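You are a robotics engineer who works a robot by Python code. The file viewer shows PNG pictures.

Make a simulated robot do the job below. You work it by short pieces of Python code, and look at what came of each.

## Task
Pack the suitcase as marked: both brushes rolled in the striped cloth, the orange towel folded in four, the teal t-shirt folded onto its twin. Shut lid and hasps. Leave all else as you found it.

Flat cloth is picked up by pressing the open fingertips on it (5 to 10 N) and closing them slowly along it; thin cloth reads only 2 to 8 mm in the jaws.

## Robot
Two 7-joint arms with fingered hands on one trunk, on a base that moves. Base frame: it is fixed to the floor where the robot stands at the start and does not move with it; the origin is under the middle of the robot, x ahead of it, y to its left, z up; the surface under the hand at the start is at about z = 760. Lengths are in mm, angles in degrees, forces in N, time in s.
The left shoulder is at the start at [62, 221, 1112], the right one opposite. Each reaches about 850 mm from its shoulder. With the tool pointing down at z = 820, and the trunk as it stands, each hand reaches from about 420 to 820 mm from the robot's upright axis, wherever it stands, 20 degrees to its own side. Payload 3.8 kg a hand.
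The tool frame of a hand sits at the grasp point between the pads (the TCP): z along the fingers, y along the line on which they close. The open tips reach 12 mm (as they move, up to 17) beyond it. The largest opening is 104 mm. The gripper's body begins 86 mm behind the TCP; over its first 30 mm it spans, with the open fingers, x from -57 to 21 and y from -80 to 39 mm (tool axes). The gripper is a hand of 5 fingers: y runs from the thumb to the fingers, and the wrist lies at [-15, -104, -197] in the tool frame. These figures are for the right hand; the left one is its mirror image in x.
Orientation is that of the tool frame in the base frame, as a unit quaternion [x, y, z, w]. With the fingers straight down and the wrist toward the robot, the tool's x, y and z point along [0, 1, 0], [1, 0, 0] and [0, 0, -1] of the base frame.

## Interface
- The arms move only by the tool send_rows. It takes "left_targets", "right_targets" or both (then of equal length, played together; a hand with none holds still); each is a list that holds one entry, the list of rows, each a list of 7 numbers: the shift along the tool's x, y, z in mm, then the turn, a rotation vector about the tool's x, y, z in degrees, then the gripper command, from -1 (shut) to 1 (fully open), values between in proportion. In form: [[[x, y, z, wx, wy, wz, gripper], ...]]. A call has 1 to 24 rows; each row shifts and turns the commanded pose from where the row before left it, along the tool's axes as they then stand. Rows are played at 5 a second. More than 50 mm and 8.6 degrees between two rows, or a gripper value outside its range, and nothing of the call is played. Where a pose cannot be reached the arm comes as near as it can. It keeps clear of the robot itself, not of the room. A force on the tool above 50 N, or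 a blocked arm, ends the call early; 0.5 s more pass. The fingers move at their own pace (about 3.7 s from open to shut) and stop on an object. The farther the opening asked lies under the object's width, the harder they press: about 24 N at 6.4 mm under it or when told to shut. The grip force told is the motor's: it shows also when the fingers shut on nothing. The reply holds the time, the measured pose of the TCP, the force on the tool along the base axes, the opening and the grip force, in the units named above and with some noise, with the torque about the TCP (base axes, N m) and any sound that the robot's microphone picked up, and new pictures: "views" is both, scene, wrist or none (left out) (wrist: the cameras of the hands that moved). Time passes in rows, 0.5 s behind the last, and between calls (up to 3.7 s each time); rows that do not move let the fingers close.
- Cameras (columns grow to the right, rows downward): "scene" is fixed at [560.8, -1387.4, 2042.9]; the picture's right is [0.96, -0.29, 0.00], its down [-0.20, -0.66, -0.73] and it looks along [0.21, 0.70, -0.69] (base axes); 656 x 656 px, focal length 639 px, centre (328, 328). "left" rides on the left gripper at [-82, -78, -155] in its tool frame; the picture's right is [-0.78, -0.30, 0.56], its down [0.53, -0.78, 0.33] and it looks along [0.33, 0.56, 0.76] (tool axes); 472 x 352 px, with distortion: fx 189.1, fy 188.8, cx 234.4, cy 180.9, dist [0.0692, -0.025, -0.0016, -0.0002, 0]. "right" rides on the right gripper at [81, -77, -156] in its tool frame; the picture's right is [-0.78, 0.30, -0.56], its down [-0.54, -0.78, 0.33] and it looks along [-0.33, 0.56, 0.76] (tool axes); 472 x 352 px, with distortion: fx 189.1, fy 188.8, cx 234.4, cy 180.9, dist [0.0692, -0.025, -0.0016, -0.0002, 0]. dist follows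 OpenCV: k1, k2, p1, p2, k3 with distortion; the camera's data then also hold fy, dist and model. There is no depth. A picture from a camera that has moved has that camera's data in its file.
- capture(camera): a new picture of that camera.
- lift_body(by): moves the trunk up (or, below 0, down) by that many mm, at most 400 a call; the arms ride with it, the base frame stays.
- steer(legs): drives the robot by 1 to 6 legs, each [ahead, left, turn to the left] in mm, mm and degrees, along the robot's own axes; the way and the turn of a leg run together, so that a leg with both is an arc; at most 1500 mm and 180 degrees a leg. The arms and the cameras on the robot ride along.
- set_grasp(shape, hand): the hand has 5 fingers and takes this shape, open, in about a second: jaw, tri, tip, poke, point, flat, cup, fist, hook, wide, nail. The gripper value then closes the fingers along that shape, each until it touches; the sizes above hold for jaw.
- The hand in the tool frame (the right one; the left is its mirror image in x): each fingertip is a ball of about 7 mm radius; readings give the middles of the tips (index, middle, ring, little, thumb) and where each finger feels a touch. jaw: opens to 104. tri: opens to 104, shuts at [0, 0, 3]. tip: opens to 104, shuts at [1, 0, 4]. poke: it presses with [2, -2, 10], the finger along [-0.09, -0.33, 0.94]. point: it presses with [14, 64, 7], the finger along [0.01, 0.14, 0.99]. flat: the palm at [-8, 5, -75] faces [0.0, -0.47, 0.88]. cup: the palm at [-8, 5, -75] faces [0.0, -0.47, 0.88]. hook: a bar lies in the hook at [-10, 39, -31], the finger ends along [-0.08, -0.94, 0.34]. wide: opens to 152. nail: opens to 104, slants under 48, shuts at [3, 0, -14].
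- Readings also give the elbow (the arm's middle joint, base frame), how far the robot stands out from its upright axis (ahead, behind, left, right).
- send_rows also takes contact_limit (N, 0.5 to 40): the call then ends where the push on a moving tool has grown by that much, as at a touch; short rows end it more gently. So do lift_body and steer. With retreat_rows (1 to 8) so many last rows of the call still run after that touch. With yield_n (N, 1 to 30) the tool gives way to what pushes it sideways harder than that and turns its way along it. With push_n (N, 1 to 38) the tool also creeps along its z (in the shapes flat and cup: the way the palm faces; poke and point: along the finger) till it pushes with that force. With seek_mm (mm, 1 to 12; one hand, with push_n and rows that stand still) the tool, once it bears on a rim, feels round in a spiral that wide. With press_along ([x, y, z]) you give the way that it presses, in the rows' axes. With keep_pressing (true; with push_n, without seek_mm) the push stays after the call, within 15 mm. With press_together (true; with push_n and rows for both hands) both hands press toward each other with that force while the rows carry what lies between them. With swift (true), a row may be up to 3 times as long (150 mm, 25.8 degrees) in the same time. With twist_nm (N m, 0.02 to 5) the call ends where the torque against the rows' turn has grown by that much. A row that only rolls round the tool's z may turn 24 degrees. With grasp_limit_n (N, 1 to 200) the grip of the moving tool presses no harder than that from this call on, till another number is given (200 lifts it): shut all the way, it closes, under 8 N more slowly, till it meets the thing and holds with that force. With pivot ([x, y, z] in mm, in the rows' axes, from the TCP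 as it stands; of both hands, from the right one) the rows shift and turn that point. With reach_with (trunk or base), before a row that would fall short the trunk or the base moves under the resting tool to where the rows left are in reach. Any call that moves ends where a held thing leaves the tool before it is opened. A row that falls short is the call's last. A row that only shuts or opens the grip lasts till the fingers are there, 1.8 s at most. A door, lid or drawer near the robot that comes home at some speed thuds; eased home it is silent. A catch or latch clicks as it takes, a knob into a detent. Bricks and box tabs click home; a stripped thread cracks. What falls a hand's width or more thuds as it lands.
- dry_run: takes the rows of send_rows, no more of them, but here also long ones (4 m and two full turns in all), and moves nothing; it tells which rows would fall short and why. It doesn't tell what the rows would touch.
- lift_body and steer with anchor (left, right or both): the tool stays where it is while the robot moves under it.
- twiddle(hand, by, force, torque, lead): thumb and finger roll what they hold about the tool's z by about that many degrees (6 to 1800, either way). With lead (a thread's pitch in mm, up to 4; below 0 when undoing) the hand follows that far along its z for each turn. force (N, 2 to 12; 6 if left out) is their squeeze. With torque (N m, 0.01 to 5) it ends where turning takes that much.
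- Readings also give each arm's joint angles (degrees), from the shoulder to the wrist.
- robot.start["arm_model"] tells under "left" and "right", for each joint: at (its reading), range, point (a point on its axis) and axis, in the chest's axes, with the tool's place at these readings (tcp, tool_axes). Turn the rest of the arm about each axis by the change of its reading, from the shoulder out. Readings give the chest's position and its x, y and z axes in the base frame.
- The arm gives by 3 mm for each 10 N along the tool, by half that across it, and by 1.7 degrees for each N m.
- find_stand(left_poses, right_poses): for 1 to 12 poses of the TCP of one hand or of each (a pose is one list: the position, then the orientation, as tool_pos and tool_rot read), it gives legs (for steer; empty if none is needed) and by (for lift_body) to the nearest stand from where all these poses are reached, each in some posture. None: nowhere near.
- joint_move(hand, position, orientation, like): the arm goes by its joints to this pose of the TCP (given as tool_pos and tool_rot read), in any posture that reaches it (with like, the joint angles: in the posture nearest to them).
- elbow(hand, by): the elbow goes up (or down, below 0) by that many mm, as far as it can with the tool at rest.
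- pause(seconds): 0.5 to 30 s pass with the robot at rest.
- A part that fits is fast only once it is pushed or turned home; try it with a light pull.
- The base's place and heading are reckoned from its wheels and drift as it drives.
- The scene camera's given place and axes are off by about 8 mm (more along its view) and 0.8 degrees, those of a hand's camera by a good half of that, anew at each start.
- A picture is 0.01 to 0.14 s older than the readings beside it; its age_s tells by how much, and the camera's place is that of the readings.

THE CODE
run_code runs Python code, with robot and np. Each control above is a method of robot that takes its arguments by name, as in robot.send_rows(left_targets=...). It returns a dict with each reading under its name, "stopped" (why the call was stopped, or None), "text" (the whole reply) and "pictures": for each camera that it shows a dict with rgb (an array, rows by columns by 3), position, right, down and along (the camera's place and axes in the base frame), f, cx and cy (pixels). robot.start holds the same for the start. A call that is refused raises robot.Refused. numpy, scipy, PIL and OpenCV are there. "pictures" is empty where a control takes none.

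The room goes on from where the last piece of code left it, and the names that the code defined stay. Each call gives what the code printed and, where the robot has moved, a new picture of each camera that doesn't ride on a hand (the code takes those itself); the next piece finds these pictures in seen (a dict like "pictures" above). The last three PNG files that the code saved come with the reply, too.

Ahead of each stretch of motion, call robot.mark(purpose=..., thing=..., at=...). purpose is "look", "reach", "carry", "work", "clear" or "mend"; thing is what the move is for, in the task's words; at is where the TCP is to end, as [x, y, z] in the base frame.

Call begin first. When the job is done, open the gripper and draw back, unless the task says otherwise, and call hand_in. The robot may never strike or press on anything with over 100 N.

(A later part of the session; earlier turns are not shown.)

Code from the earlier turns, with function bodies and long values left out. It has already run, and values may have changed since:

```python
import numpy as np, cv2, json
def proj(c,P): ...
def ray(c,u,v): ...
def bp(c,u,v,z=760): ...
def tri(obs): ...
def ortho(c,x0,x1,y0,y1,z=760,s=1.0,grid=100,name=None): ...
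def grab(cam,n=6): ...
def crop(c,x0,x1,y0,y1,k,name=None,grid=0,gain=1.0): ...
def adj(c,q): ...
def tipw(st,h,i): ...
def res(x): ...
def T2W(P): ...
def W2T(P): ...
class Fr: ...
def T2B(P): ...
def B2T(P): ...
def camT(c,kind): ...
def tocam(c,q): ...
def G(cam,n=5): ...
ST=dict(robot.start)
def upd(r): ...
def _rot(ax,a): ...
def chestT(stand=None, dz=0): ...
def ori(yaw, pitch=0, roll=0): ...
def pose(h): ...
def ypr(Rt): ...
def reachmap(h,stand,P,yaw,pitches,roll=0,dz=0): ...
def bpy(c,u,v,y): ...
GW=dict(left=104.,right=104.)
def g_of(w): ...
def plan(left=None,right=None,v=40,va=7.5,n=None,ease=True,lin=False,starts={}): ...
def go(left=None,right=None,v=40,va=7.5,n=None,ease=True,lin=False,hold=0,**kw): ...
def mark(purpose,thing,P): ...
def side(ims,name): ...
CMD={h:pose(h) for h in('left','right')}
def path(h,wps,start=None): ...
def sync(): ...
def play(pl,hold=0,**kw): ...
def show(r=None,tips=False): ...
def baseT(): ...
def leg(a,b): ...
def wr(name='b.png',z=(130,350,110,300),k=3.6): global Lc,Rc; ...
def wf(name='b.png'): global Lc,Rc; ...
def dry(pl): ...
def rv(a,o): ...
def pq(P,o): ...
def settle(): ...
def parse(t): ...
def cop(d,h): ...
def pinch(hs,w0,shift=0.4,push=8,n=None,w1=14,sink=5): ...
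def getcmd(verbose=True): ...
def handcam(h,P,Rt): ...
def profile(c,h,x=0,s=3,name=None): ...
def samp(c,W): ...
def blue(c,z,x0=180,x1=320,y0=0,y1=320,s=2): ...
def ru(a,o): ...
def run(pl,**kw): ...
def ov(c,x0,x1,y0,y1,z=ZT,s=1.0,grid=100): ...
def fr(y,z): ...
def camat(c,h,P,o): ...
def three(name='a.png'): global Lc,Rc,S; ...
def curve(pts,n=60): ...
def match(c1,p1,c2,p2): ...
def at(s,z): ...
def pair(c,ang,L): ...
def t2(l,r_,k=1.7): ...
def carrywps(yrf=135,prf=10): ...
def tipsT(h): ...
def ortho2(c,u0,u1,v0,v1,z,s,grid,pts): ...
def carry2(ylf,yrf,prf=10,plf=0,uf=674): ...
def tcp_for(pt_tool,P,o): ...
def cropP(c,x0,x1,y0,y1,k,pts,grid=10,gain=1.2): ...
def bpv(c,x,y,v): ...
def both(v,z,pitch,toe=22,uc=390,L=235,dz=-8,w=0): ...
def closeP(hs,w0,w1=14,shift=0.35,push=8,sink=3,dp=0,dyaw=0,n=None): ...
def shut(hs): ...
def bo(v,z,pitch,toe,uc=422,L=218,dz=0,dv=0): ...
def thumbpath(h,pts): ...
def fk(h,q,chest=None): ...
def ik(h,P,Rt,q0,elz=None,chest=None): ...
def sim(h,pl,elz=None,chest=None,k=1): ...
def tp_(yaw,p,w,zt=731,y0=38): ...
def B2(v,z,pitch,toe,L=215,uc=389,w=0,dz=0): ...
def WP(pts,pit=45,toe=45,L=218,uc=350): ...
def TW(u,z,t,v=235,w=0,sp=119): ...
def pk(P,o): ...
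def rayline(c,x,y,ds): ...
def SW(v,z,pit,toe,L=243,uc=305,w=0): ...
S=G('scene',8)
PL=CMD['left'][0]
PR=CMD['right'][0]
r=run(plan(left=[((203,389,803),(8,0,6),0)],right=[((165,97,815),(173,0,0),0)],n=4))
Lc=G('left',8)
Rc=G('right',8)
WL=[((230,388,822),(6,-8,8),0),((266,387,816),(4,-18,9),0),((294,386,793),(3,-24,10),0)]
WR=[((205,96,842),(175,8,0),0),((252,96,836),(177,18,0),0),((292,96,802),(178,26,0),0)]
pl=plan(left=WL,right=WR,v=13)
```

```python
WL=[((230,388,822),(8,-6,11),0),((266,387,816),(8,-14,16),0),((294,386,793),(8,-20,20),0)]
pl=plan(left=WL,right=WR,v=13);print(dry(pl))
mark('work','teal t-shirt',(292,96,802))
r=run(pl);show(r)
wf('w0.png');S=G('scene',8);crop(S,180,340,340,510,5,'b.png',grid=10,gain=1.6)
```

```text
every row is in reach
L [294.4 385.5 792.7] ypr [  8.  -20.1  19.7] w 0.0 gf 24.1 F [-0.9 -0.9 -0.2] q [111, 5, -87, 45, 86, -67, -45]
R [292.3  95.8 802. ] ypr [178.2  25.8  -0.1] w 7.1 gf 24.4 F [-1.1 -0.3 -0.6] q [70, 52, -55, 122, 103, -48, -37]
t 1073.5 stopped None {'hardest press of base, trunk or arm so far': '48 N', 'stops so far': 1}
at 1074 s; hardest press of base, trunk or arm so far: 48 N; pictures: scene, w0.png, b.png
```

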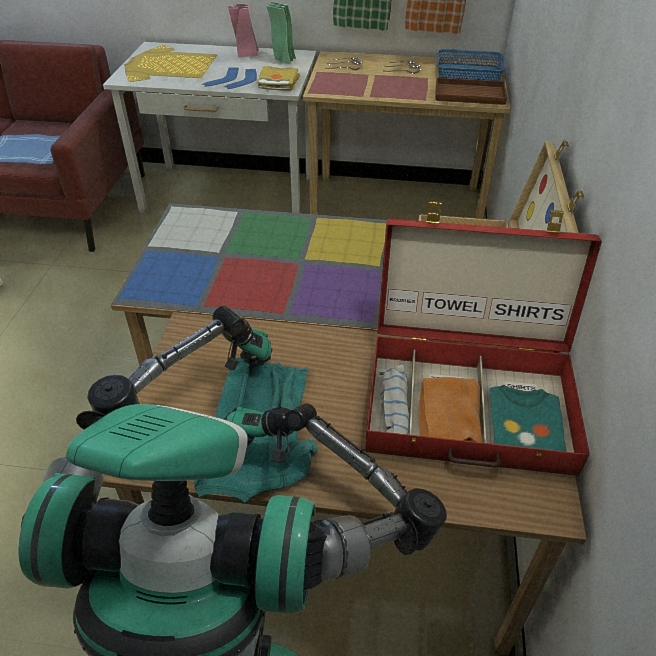

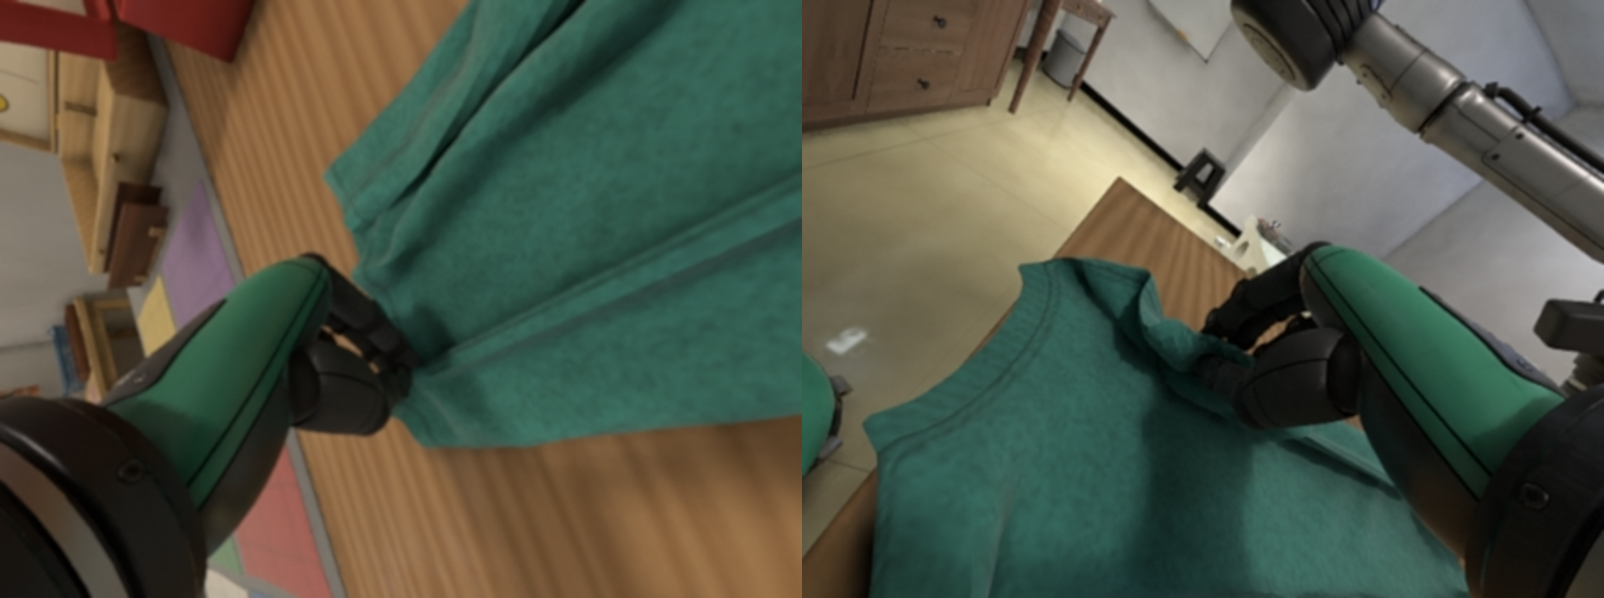

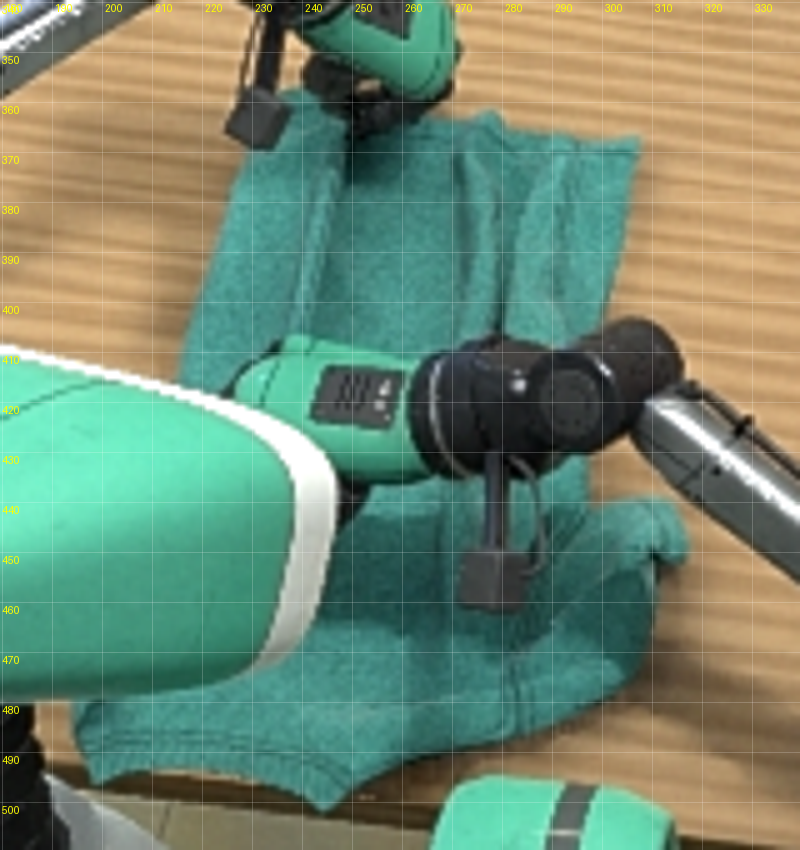

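```python
show()
S=G('scene');wf('w0.png')
ortho(S,50,700,-100,600,z=770,s=1.4,grid=50,name='o.png')
crop(S,0,656,0,656,1.6,'s.png')
print(CMD['left'][0],ypr(CMD['left'][1]),CMD['right'][0],ypr(CMD['right'][1]),GW)
```

```text
L [294.4 385.5 792.7] ypr [  8.  -20.1  19.7] w 0.0 gf 24.1 F [-0.9 -0.9 -0.2] q [111, 5, -87, 45, 86, -67, -45]
R [292.3  95.8 802. ] ypr [178.2  25.8  -0.1] w 7.1 gf 24.4 F [-1.1 -0.3 -0.6] q [70, 52, -55, 122, 103, -48, -37]
[294. 386. 793.] [  8. -20.  20.] [292.  96. 802.] [178.  26.   0.] {'left': 0.0, 'right': 0.0}
at 1074 s; hardest press of base, trunk or arm so far: 48 N; pictures: w0.png, o.png, s.png
```

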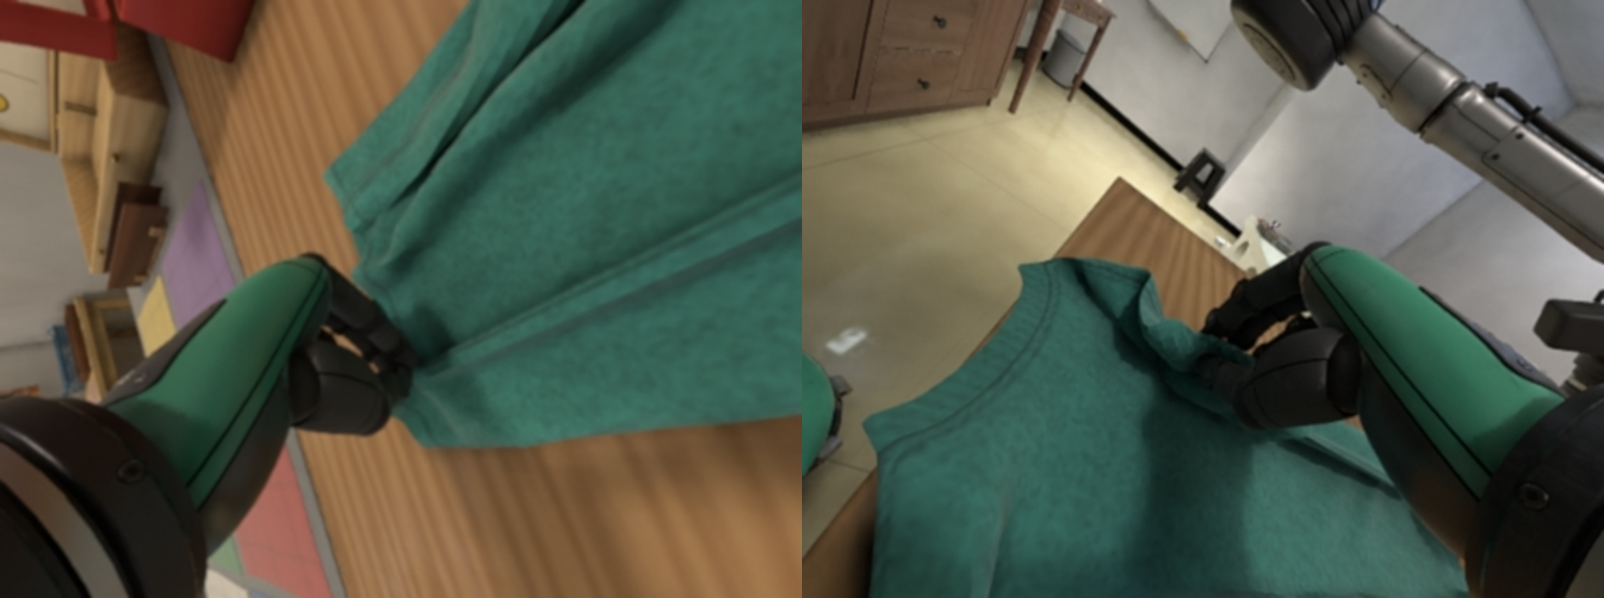

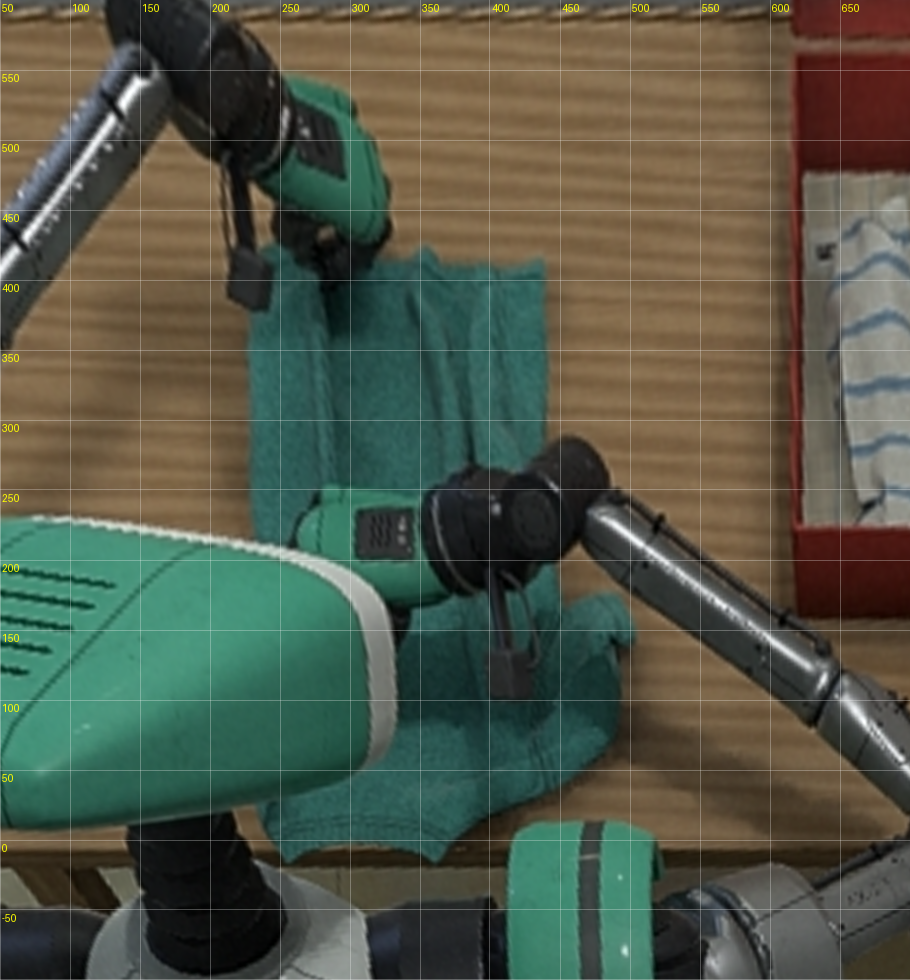

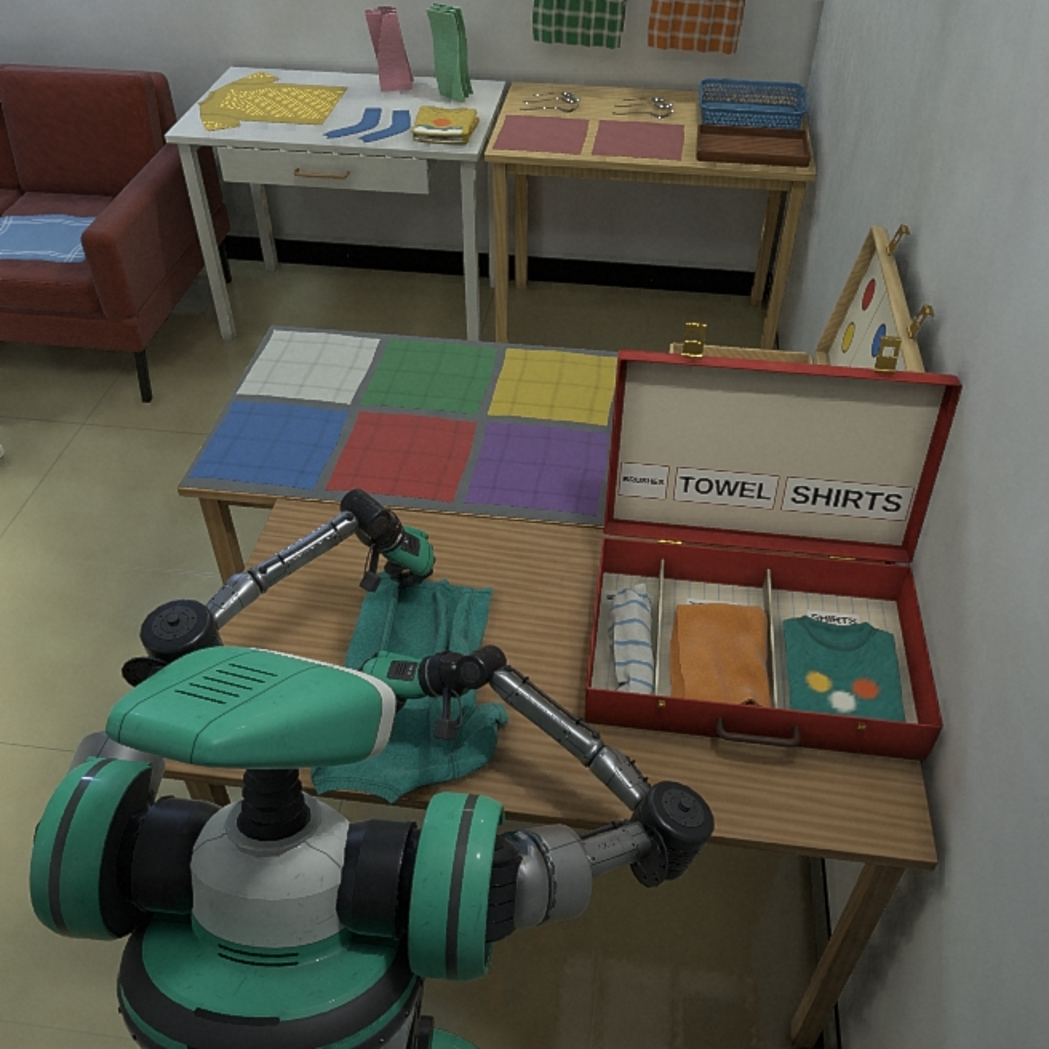

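```python
mark('clear','teal t-shirt',(365,386,850))
oL=(8,-20,20);oR=(178,26,0)
L=[((309,386,789),oL,0),((330,386,789),(8,-14,20),14),((356,386,793),(8,-8,20),28),((385,386,850),(8,-4,20),30)]
Rr=[((307,96,796),oR,0),((324,96,796),(178,22,0),20),((348,96,802),(178,16,0),42),((385,96,865),(176,8,0),48)]
pl1=plan(left=L[:1],right=Rr[:1],n=3,ease=False)
print(dry(pl1))
r=run(pl1)
pl=plan(left=L[1:3],right=Rr[1:3],n=8,ease=False)
r=run(pl);show(r)
pl=plan(left=L[3:],right=Rr[3:],n=4)
r=run(pl);show(r)
S=G('scene');wf('w0.png')
ortho(S,50,700,-100,600,z=770,s=1.4,grid=50,name='o.png')
```

```text
every row is in reach
L [356.1 385.8 793.2] ypr [ 8.  -8.1 20. ] w 27.6 gf 0.1 F [-0.6 -0.8  0.1] q [107, 2, -81, 43, 88, -60, -49]
R [348.2  96.4 801.6] ypr [177.8  15.9  -0.1] w 40.6 gf 0.0 F [-1.1 -0.9 -0.6] q [73, 58, -53, 124, 104, -58, -35]
t 1077.3 stopped None {'hardest press of base, trunk or arm so far': '48 N', 'stops so far': 1}
L [384.7 385.6 849.5] ypr [ 8.1 -4.3 19.7] w 30.1 gf 0.2 F [-0.9 -0.7 -0.1] q [113, -2, -80, 37, 95, -62, -51]
R [385.4  95.9 865.1] ypr [176.1   8.   -0.1] w 47.4 gf 0.2 F [-0.5 -0.9 -0.6] q [84, 60, -50, 124, 108, -70, -26]
t 1078.8 stopped None {'hardest press of base, trunk or arm so far': '48 N', 'stops so far': 1}
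at 1079 s; hardest press of base, trunk or arm so far: 48 N; pictures: scene, w0.png, o.png
```

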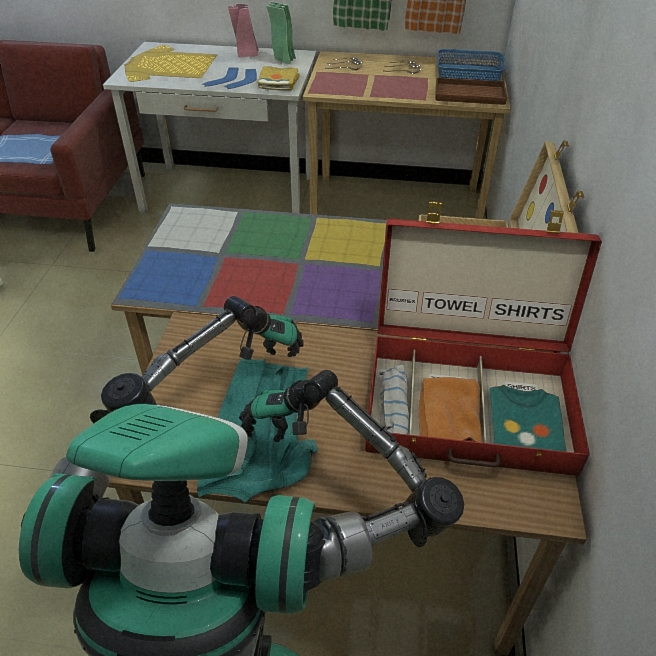

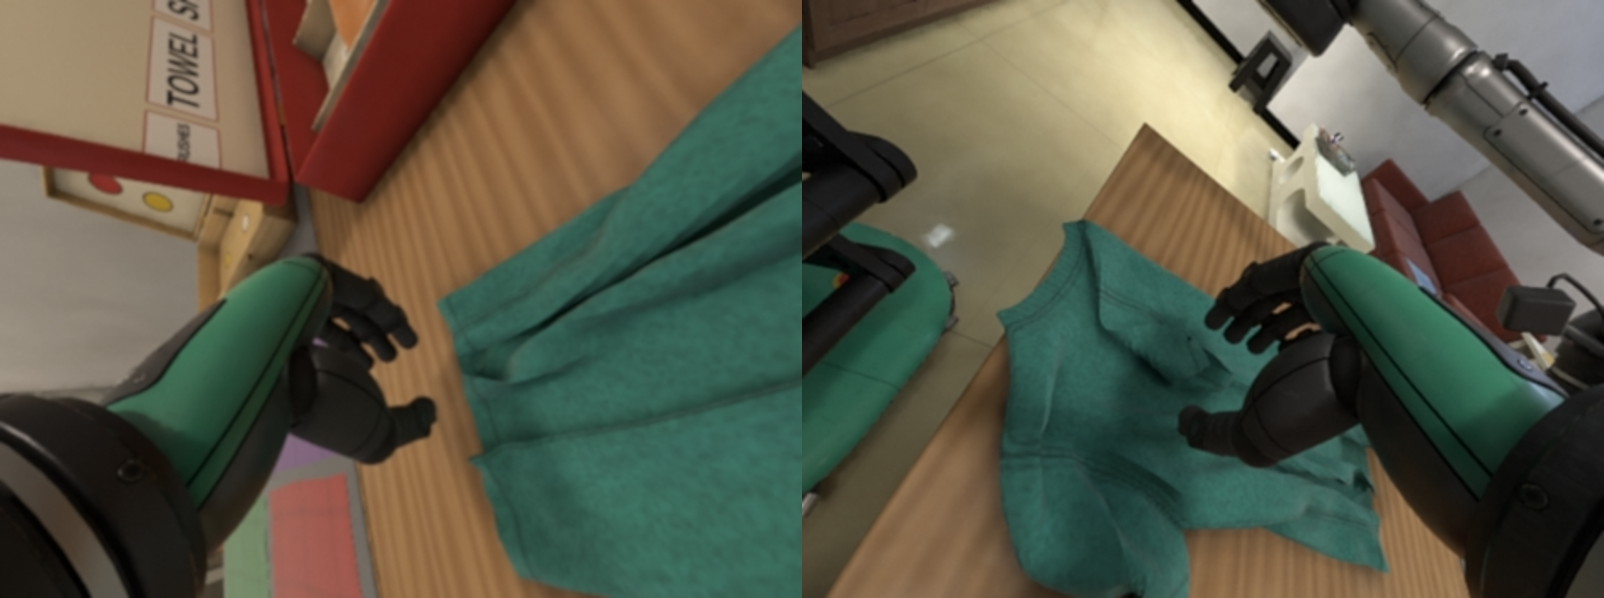

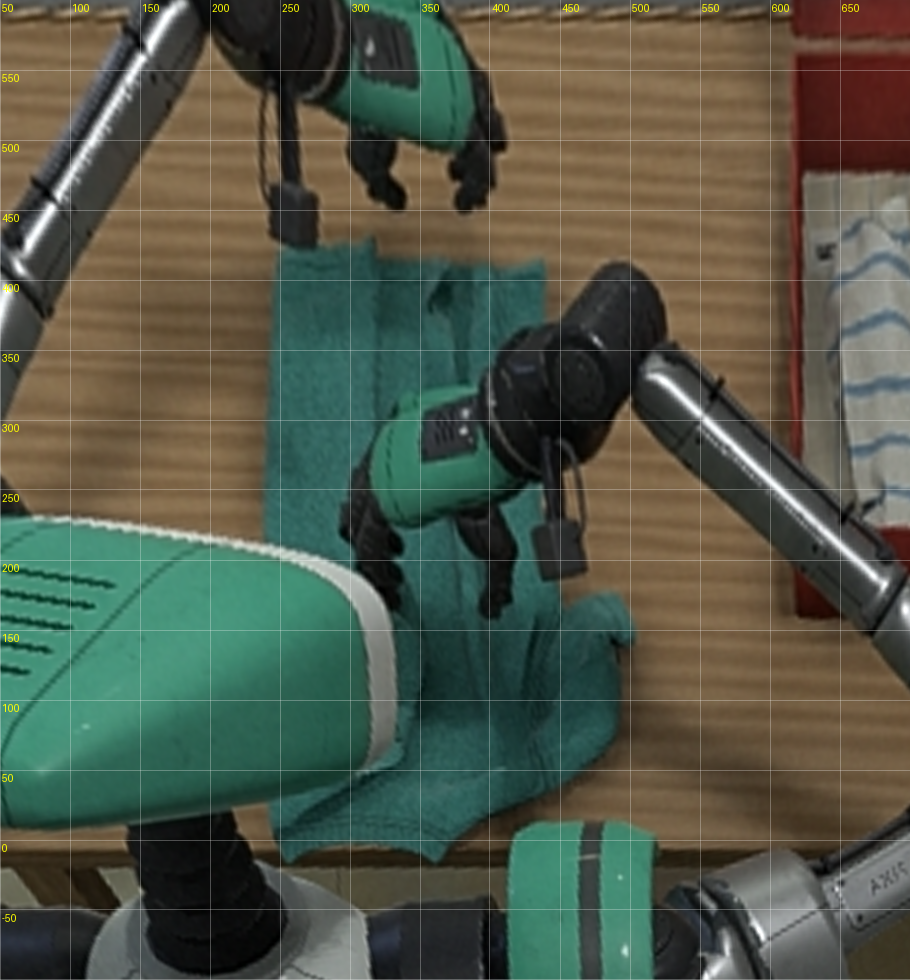

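```python
a=ortho(Lc,200,560,180,480,z=768,s=2.4,grid=20)
b=ortho(Rc,200,560,-40,440,z=770,s=2.0,grid=20)
side([a,b],'o.png')
side([crop(S,190,340,340,510,6,grid=10,gain=1.3)],'s.png')
side([crop(Lc,230,472,60,352,3.5,grid=20,gain=1.3),crop(Rc,90,360,110,352,3.5,grid=20,gain=1.4)],'c.png')
```

```text
at 1079 s; hardest press of base, trunk or arm so far: 48 N; pictures: o.png, s.png, c.png
```

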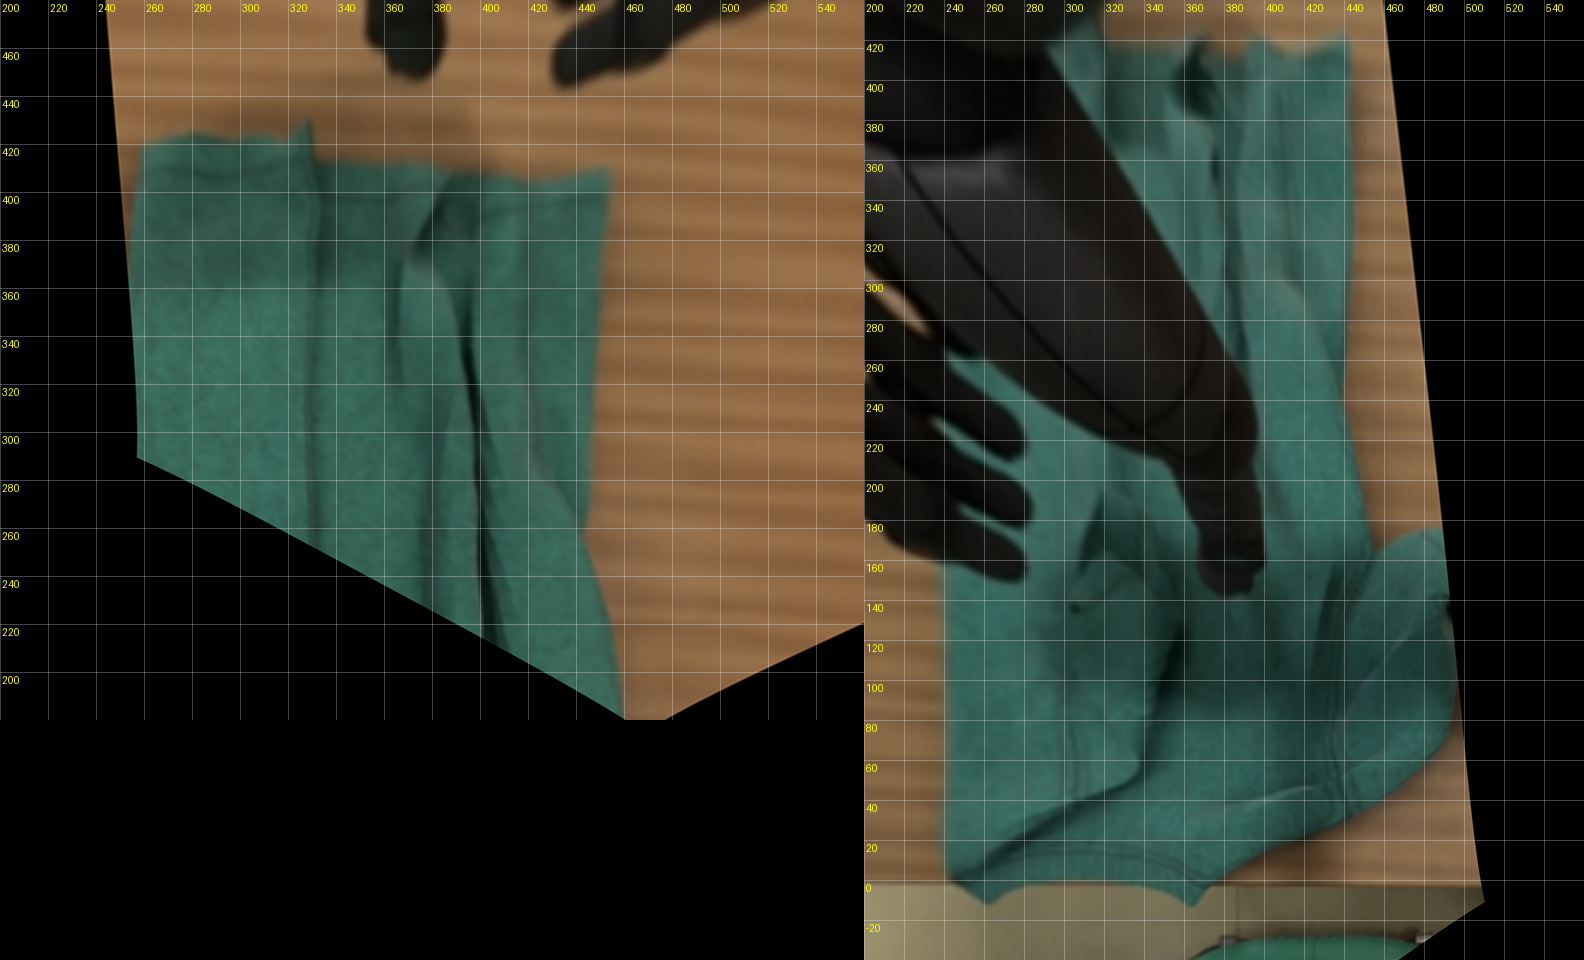

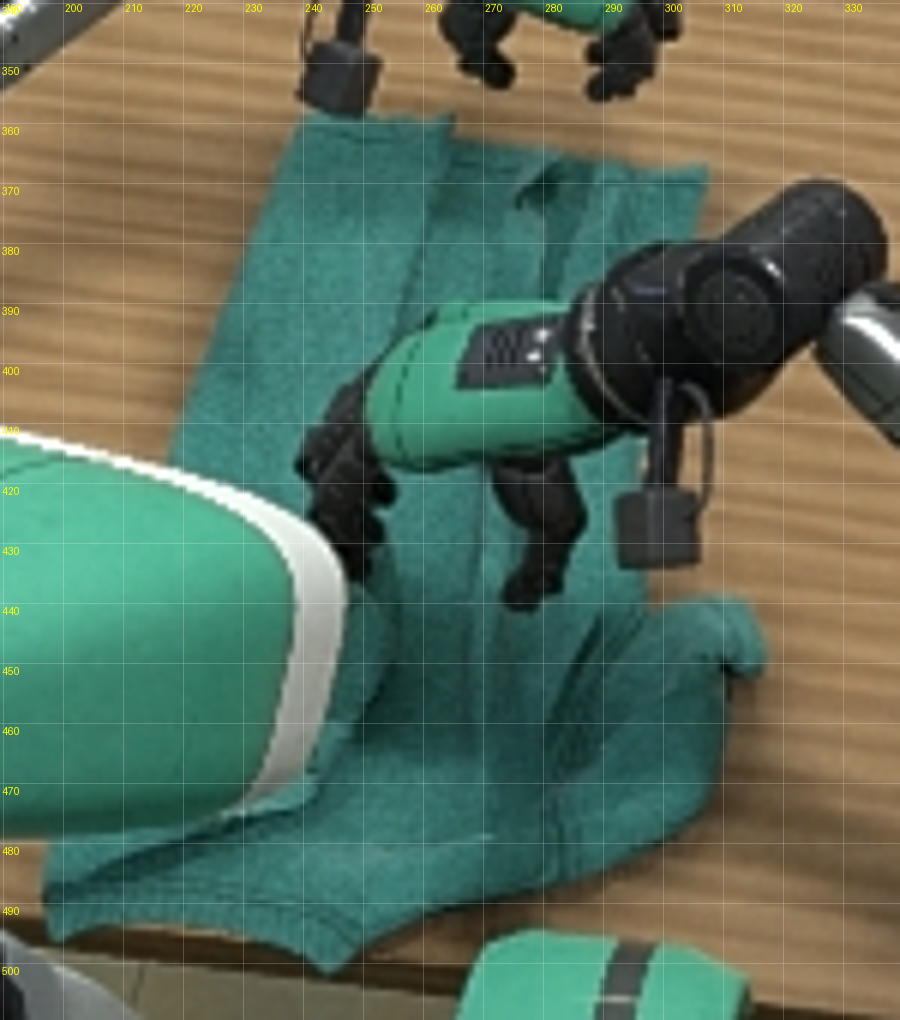

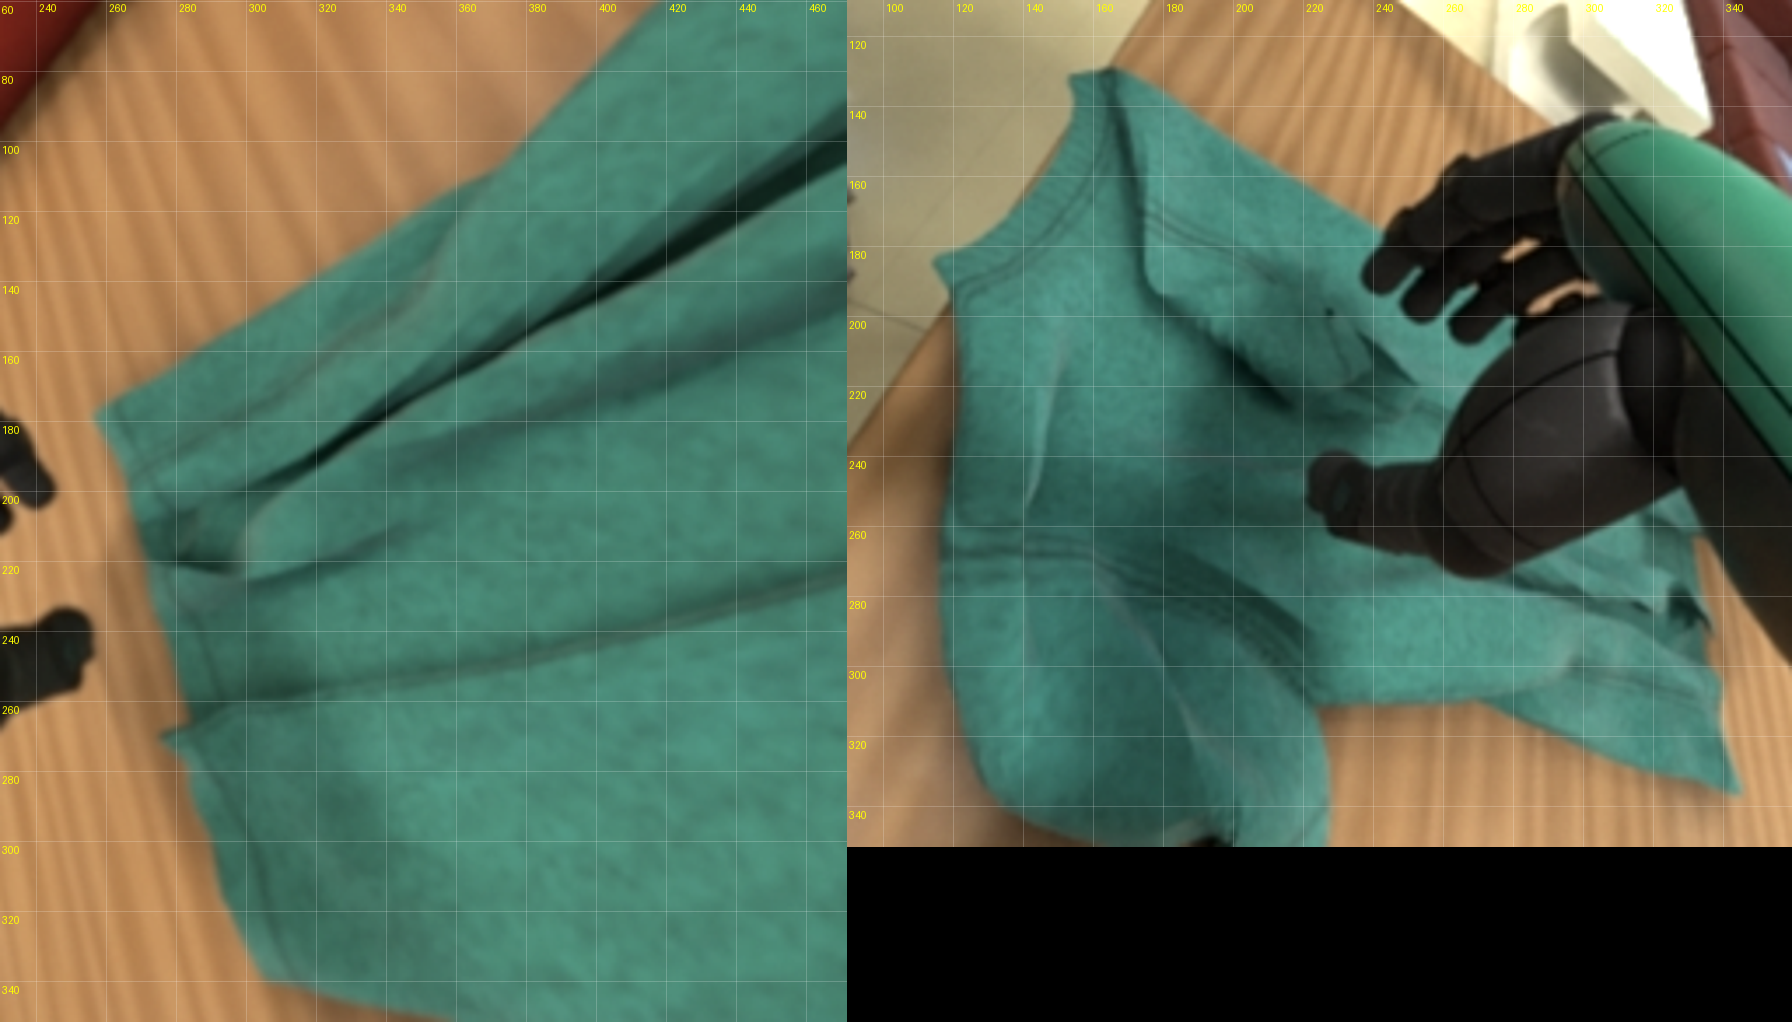

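```python
print(tri([(Lc,256.5,178),(Rc,345-4,336.5-2),(S,307.5+3,367+1)]))
print(tri([(Lc,256.5,178),(S,307.5+3,367+1)]))
print(tri([(Rc,199-4,349-2),(S,309.5-2.5,450.5+4.5)]))
print(tri([(Rc,222-4,311-2),(S,297.5-2.5,442+4.5)]))
pl=plan(left=[((446,385,800),(8,-1,20),30),((446,385,776),(8,-1,20),30),((470,385,800),(8,-1,20),0),((430,385,830),(8,10,20),0),((375,385,792),(8,18,20),0)],
 right=[((472,96,815),(172,3,0),48),((472,96,776),(172,3,0),48),((480,96,810),(172,3,0),0),((420,96,860),(172,-5,0),0),((335,96,800),(174,-15,0),0)])
print(dry(pl));sim('left',pl,k=2);sim('right',pl,k=2)
print(robot.start['arm_model']['left'].keys() if hasattr(robot.start['arm_model']['left'],'keys') else 0)
```

```text
(array([445.8, 401.5, 778.1]), [1.7872673094043943, 4.662307701559954, 3.4476224185379087])
(array([447.8, 402.4, 779. ]), [1.3724336647200344, 1.3724336647198445])
(array([486.1, 123.8, 784.3]), [4.95356779161912, 4.9535677916191165])
(array([449.9, 161. , 757.5]), [3.746819451461882, 3.7468194514619473])
left hand would fall short: row 5 (row 5: the arm is stretched; short by 33.0 mm and 1.0 degrees; another posture of the arm reaches the last pose; with reach_with the robot looks for a place from which the rows are in reach)
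0 [112, -6, -80, 33, 95, -60, -52] 0.0 [ 142.   43. 1001.]
2 [109, -19, -78, 15, 97, -56, -62] 0.0 [203.  25. 987.]
4 [109, -22, -78, 11, 97, -53, -62] 4.1 [220.  17. 988.]
6 [106, -1, -74, 40, 100, -52, -60] 0.0 [115.  48. 970.]
8 [99, 9, -70, 50, 104, -49, -67] 0.0 [ 63.  45. 937.]
9 [96, 11, -69, 51, 105, -49, -70] 0.0 [ 53.  42. 926.]
0 [83, 65, -49, 124, 110, -71, -30] 0.0 [ 780. -100.  936.]
2 [77, 76, -50, 125, 111, -68, -38] 0.0 [ 803. -147.  949.]
4 [76, 77, -50, 125, 112, -68, -39] 0.0 [ 805. -152.  952.]
6 [91, 58, -54, 123, 102, -82, -18] 0.0 [760. -66. 945.]
8 [94, 42, -64, 119, 91, -85, -9] 0.0 [701.  -9. 935.]
9 [94, 39, -68, 117, 87, -85, -8] 0.0 [685.   1. 928.]
dict_keys(['at', 'range', 'point', 'axis', 'slides', 'tcp', 'tool_axes'])
at 1079 s; hardest press of base, trunk or arm so far: 48 N; pictures: scene
```

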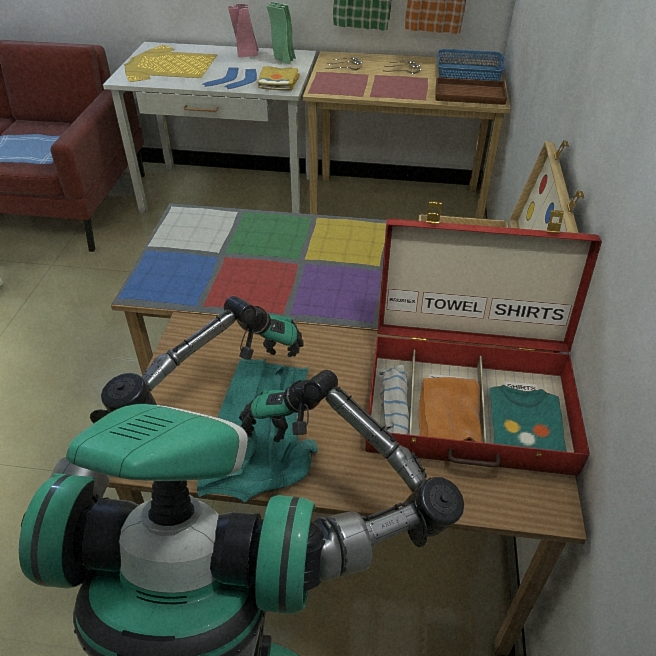

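```python
for y,rl in [(20,20),(25,20),(20,25),(15,28)]:
    pl=plan(left=[((446,383,800),(y,-1,rl),30),((446,383,776),(y,-1,rl),30),((466,383,800),(y,3,rl),0),((430,383,830),(y,10,rl),0),((375,383,792),(y,18,rl),0)])
    print(y,rl,dry(pl));sim('left',pl,k=3)
    Rt=ori(y,-1,rl);print(np.array([446,383,776])+Rt.apply([[-6,22,3.5],[11,22,4],[28,23,0],[0,-23,2.5]]))
print(robot.start['arm_model']['left']['range'],robot.start['arm_model']['right']['range'])
```

```text
20 20 every row is in reach
0 [113, -6, -81, 35, 93, -59, -48] 0.0 [ 140.   44. 1002.]
3 [108, -13, -85, 31, 88, -48, -36] 0.0 [174.  35. 977.]
6 [102, 14, -80, 61, 91, -39, -39] 0.0 [ 42.  44. 951.]
7 [99, 17, -78, 64, 93, -37, -43] 0.0 [ 26.  39. 935.]
[[468.1 386.5 770.3]
 [462.6 401.6 775.6]
 [458.6 415.7 785.2]
 [424.1 375.8 774. ]]
25 20 every row is in reach
0 [113, -5, -82, 36, 93, -59, -46] 0.0 [ 138.   44. 1003.]
3 [108, -12, -88, 34, 84, -47, -26] 0.0 [170.  37. 978.]
6 [105, 14, -84, 65, 85, -36, -26] 0.0 [ 38.  45. 961.]
7 [101, 18, -83, 67, 86, -33, -30] 0.0 [ 21.  40. 946.]
[[467.7 388.4 770.3]
 [460.9 403.  775.6]
 [455.7 416.7 785.2]
 [424.8 373.9 774. ]]
20 25 every row is in reach
0 [113, -5, -82, 37, 92, -58, -46] 0.0 [ 135.   45. 1002.]
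3 [108, -9, -89, 40, 82, -45, -28] 0.0 [156.  41. 977.]
6 [103, 15, -83, 66, 86, -35, -35] 0.0 [ 33.  43. 955.]
7 [100, 18, -82, 68, 88, -33, -40] 0.0 [ 18.  38. 940.]
[[467.9 386.9 769.9]
 [462.6 401.6 776.7]
 [458.9 414.9 787.5]
 [424.  376.  774.1]]
15 28 every row is in reach
0 [112, -4, -82, 38, 92, -58, -47] 0.0 [ 132.   45. 1001.]
3 [108, -7, -88, 43, 82, -43, -34] 0.0 [145.  43. 974.]
6 [101, 15, -80, 65, 90, -36, -46] 0.0 [ 32.  42. 947.]
7 [98, 18, -78, 67, 92, -34, -52] 0.0 [ 18.  37. 930.]
[[468.1 385.3 769.8]
 [464.1 400.  777.3]
 [461.8 413.  788.8]
 [423.5 378.  774.1]]
[[-66.0, 170.0], [-23.0, 147.0], [-147.0, 147.0], [2.0, 144.0], [-164.0, 164.0], [-115.0, 115.0], [-172.0, 172.0]] [[-66.0, 170.0], [-23.0, 147.0], [-147.0, 147.0], [2.0, 144.0], [-164.0, 164.0], [-115.0, 115.0], [-172.0, 172.0]]
at 1079 s; hardest press of base, trunk or arm so far: 48 N; pictures: scene
```

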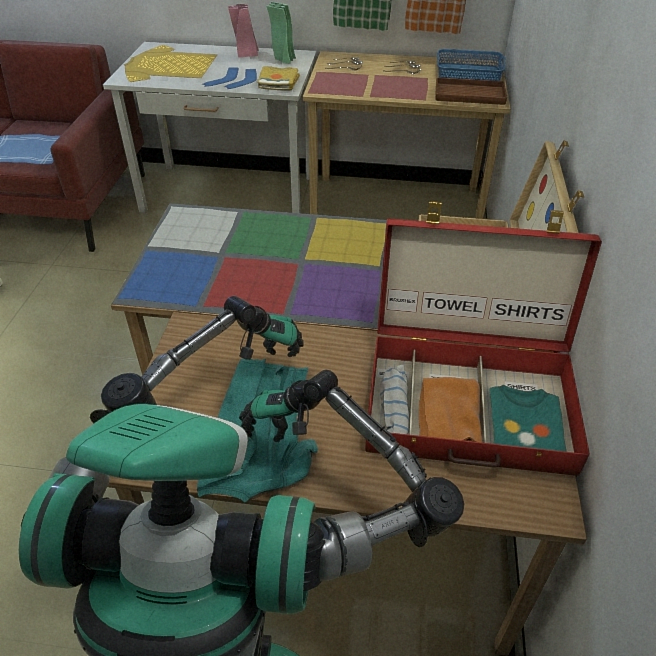

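```python
mark('reach','teal t-shirt',(441,383,776))
pl=plan(left=[((425,384,838),(16,-2,20),30),((441,383,800),(20,-1,20),30)],right=[((450,96,850),(174,5,0),48),((470,96,812),(172,3,0),48)],v=30)
r=run(pl);show(r)
S=G('scene');wf('w0.png')
a=ortho(Lc,340,560,240,460,z=770,s=3.5,grid=20)
b=ortho(Rc,340,560,0,220,z=775,s=3.5,grid=20)
side([a,b],'o.png')
side([crop(S,230,360,330,510,6,grid=10,gain=1.3)],'s.png')
print(tipsT('left'),tipsT('right'))
```

```text
L [441.5 382.8 799.9] ypr [19.8 -0.9 20.1] w 30.1 gf 0.0 F [-0.8 -0.7  0.2] q [109, -10, -84, 35, 86, -52, -33]
R [470.4  96.  811.1] ypr [172.1   3.1   0.1] w 47.4 gf 0.1 F [-0.3 -0.3 -0.8] q [74, 75, -49, 125, 110, -68, -38]
t 1080.3 stopped None {'hardest press of base, trunk or arm so far': '48 N', 'stops so far': 1}
[[463.6 386.4 793.4]
 [457.3 401.  800.2]
 [454.3 415.6 809.2]
 [451.7 425.8 826. ]
 [420.6 375.6 797.6]] [[438.1  93.9 808.4]
 [441.6 111.4 808.2]
 [443.8 127.9 812.6]
 [444.3 142.9 824.4]
 [502.4  92.1 806.2]]
at 1080 s; hardest press of base, trunk or arm so far: 48 N; pictures: scene, w0.png, o.png, s.png
```

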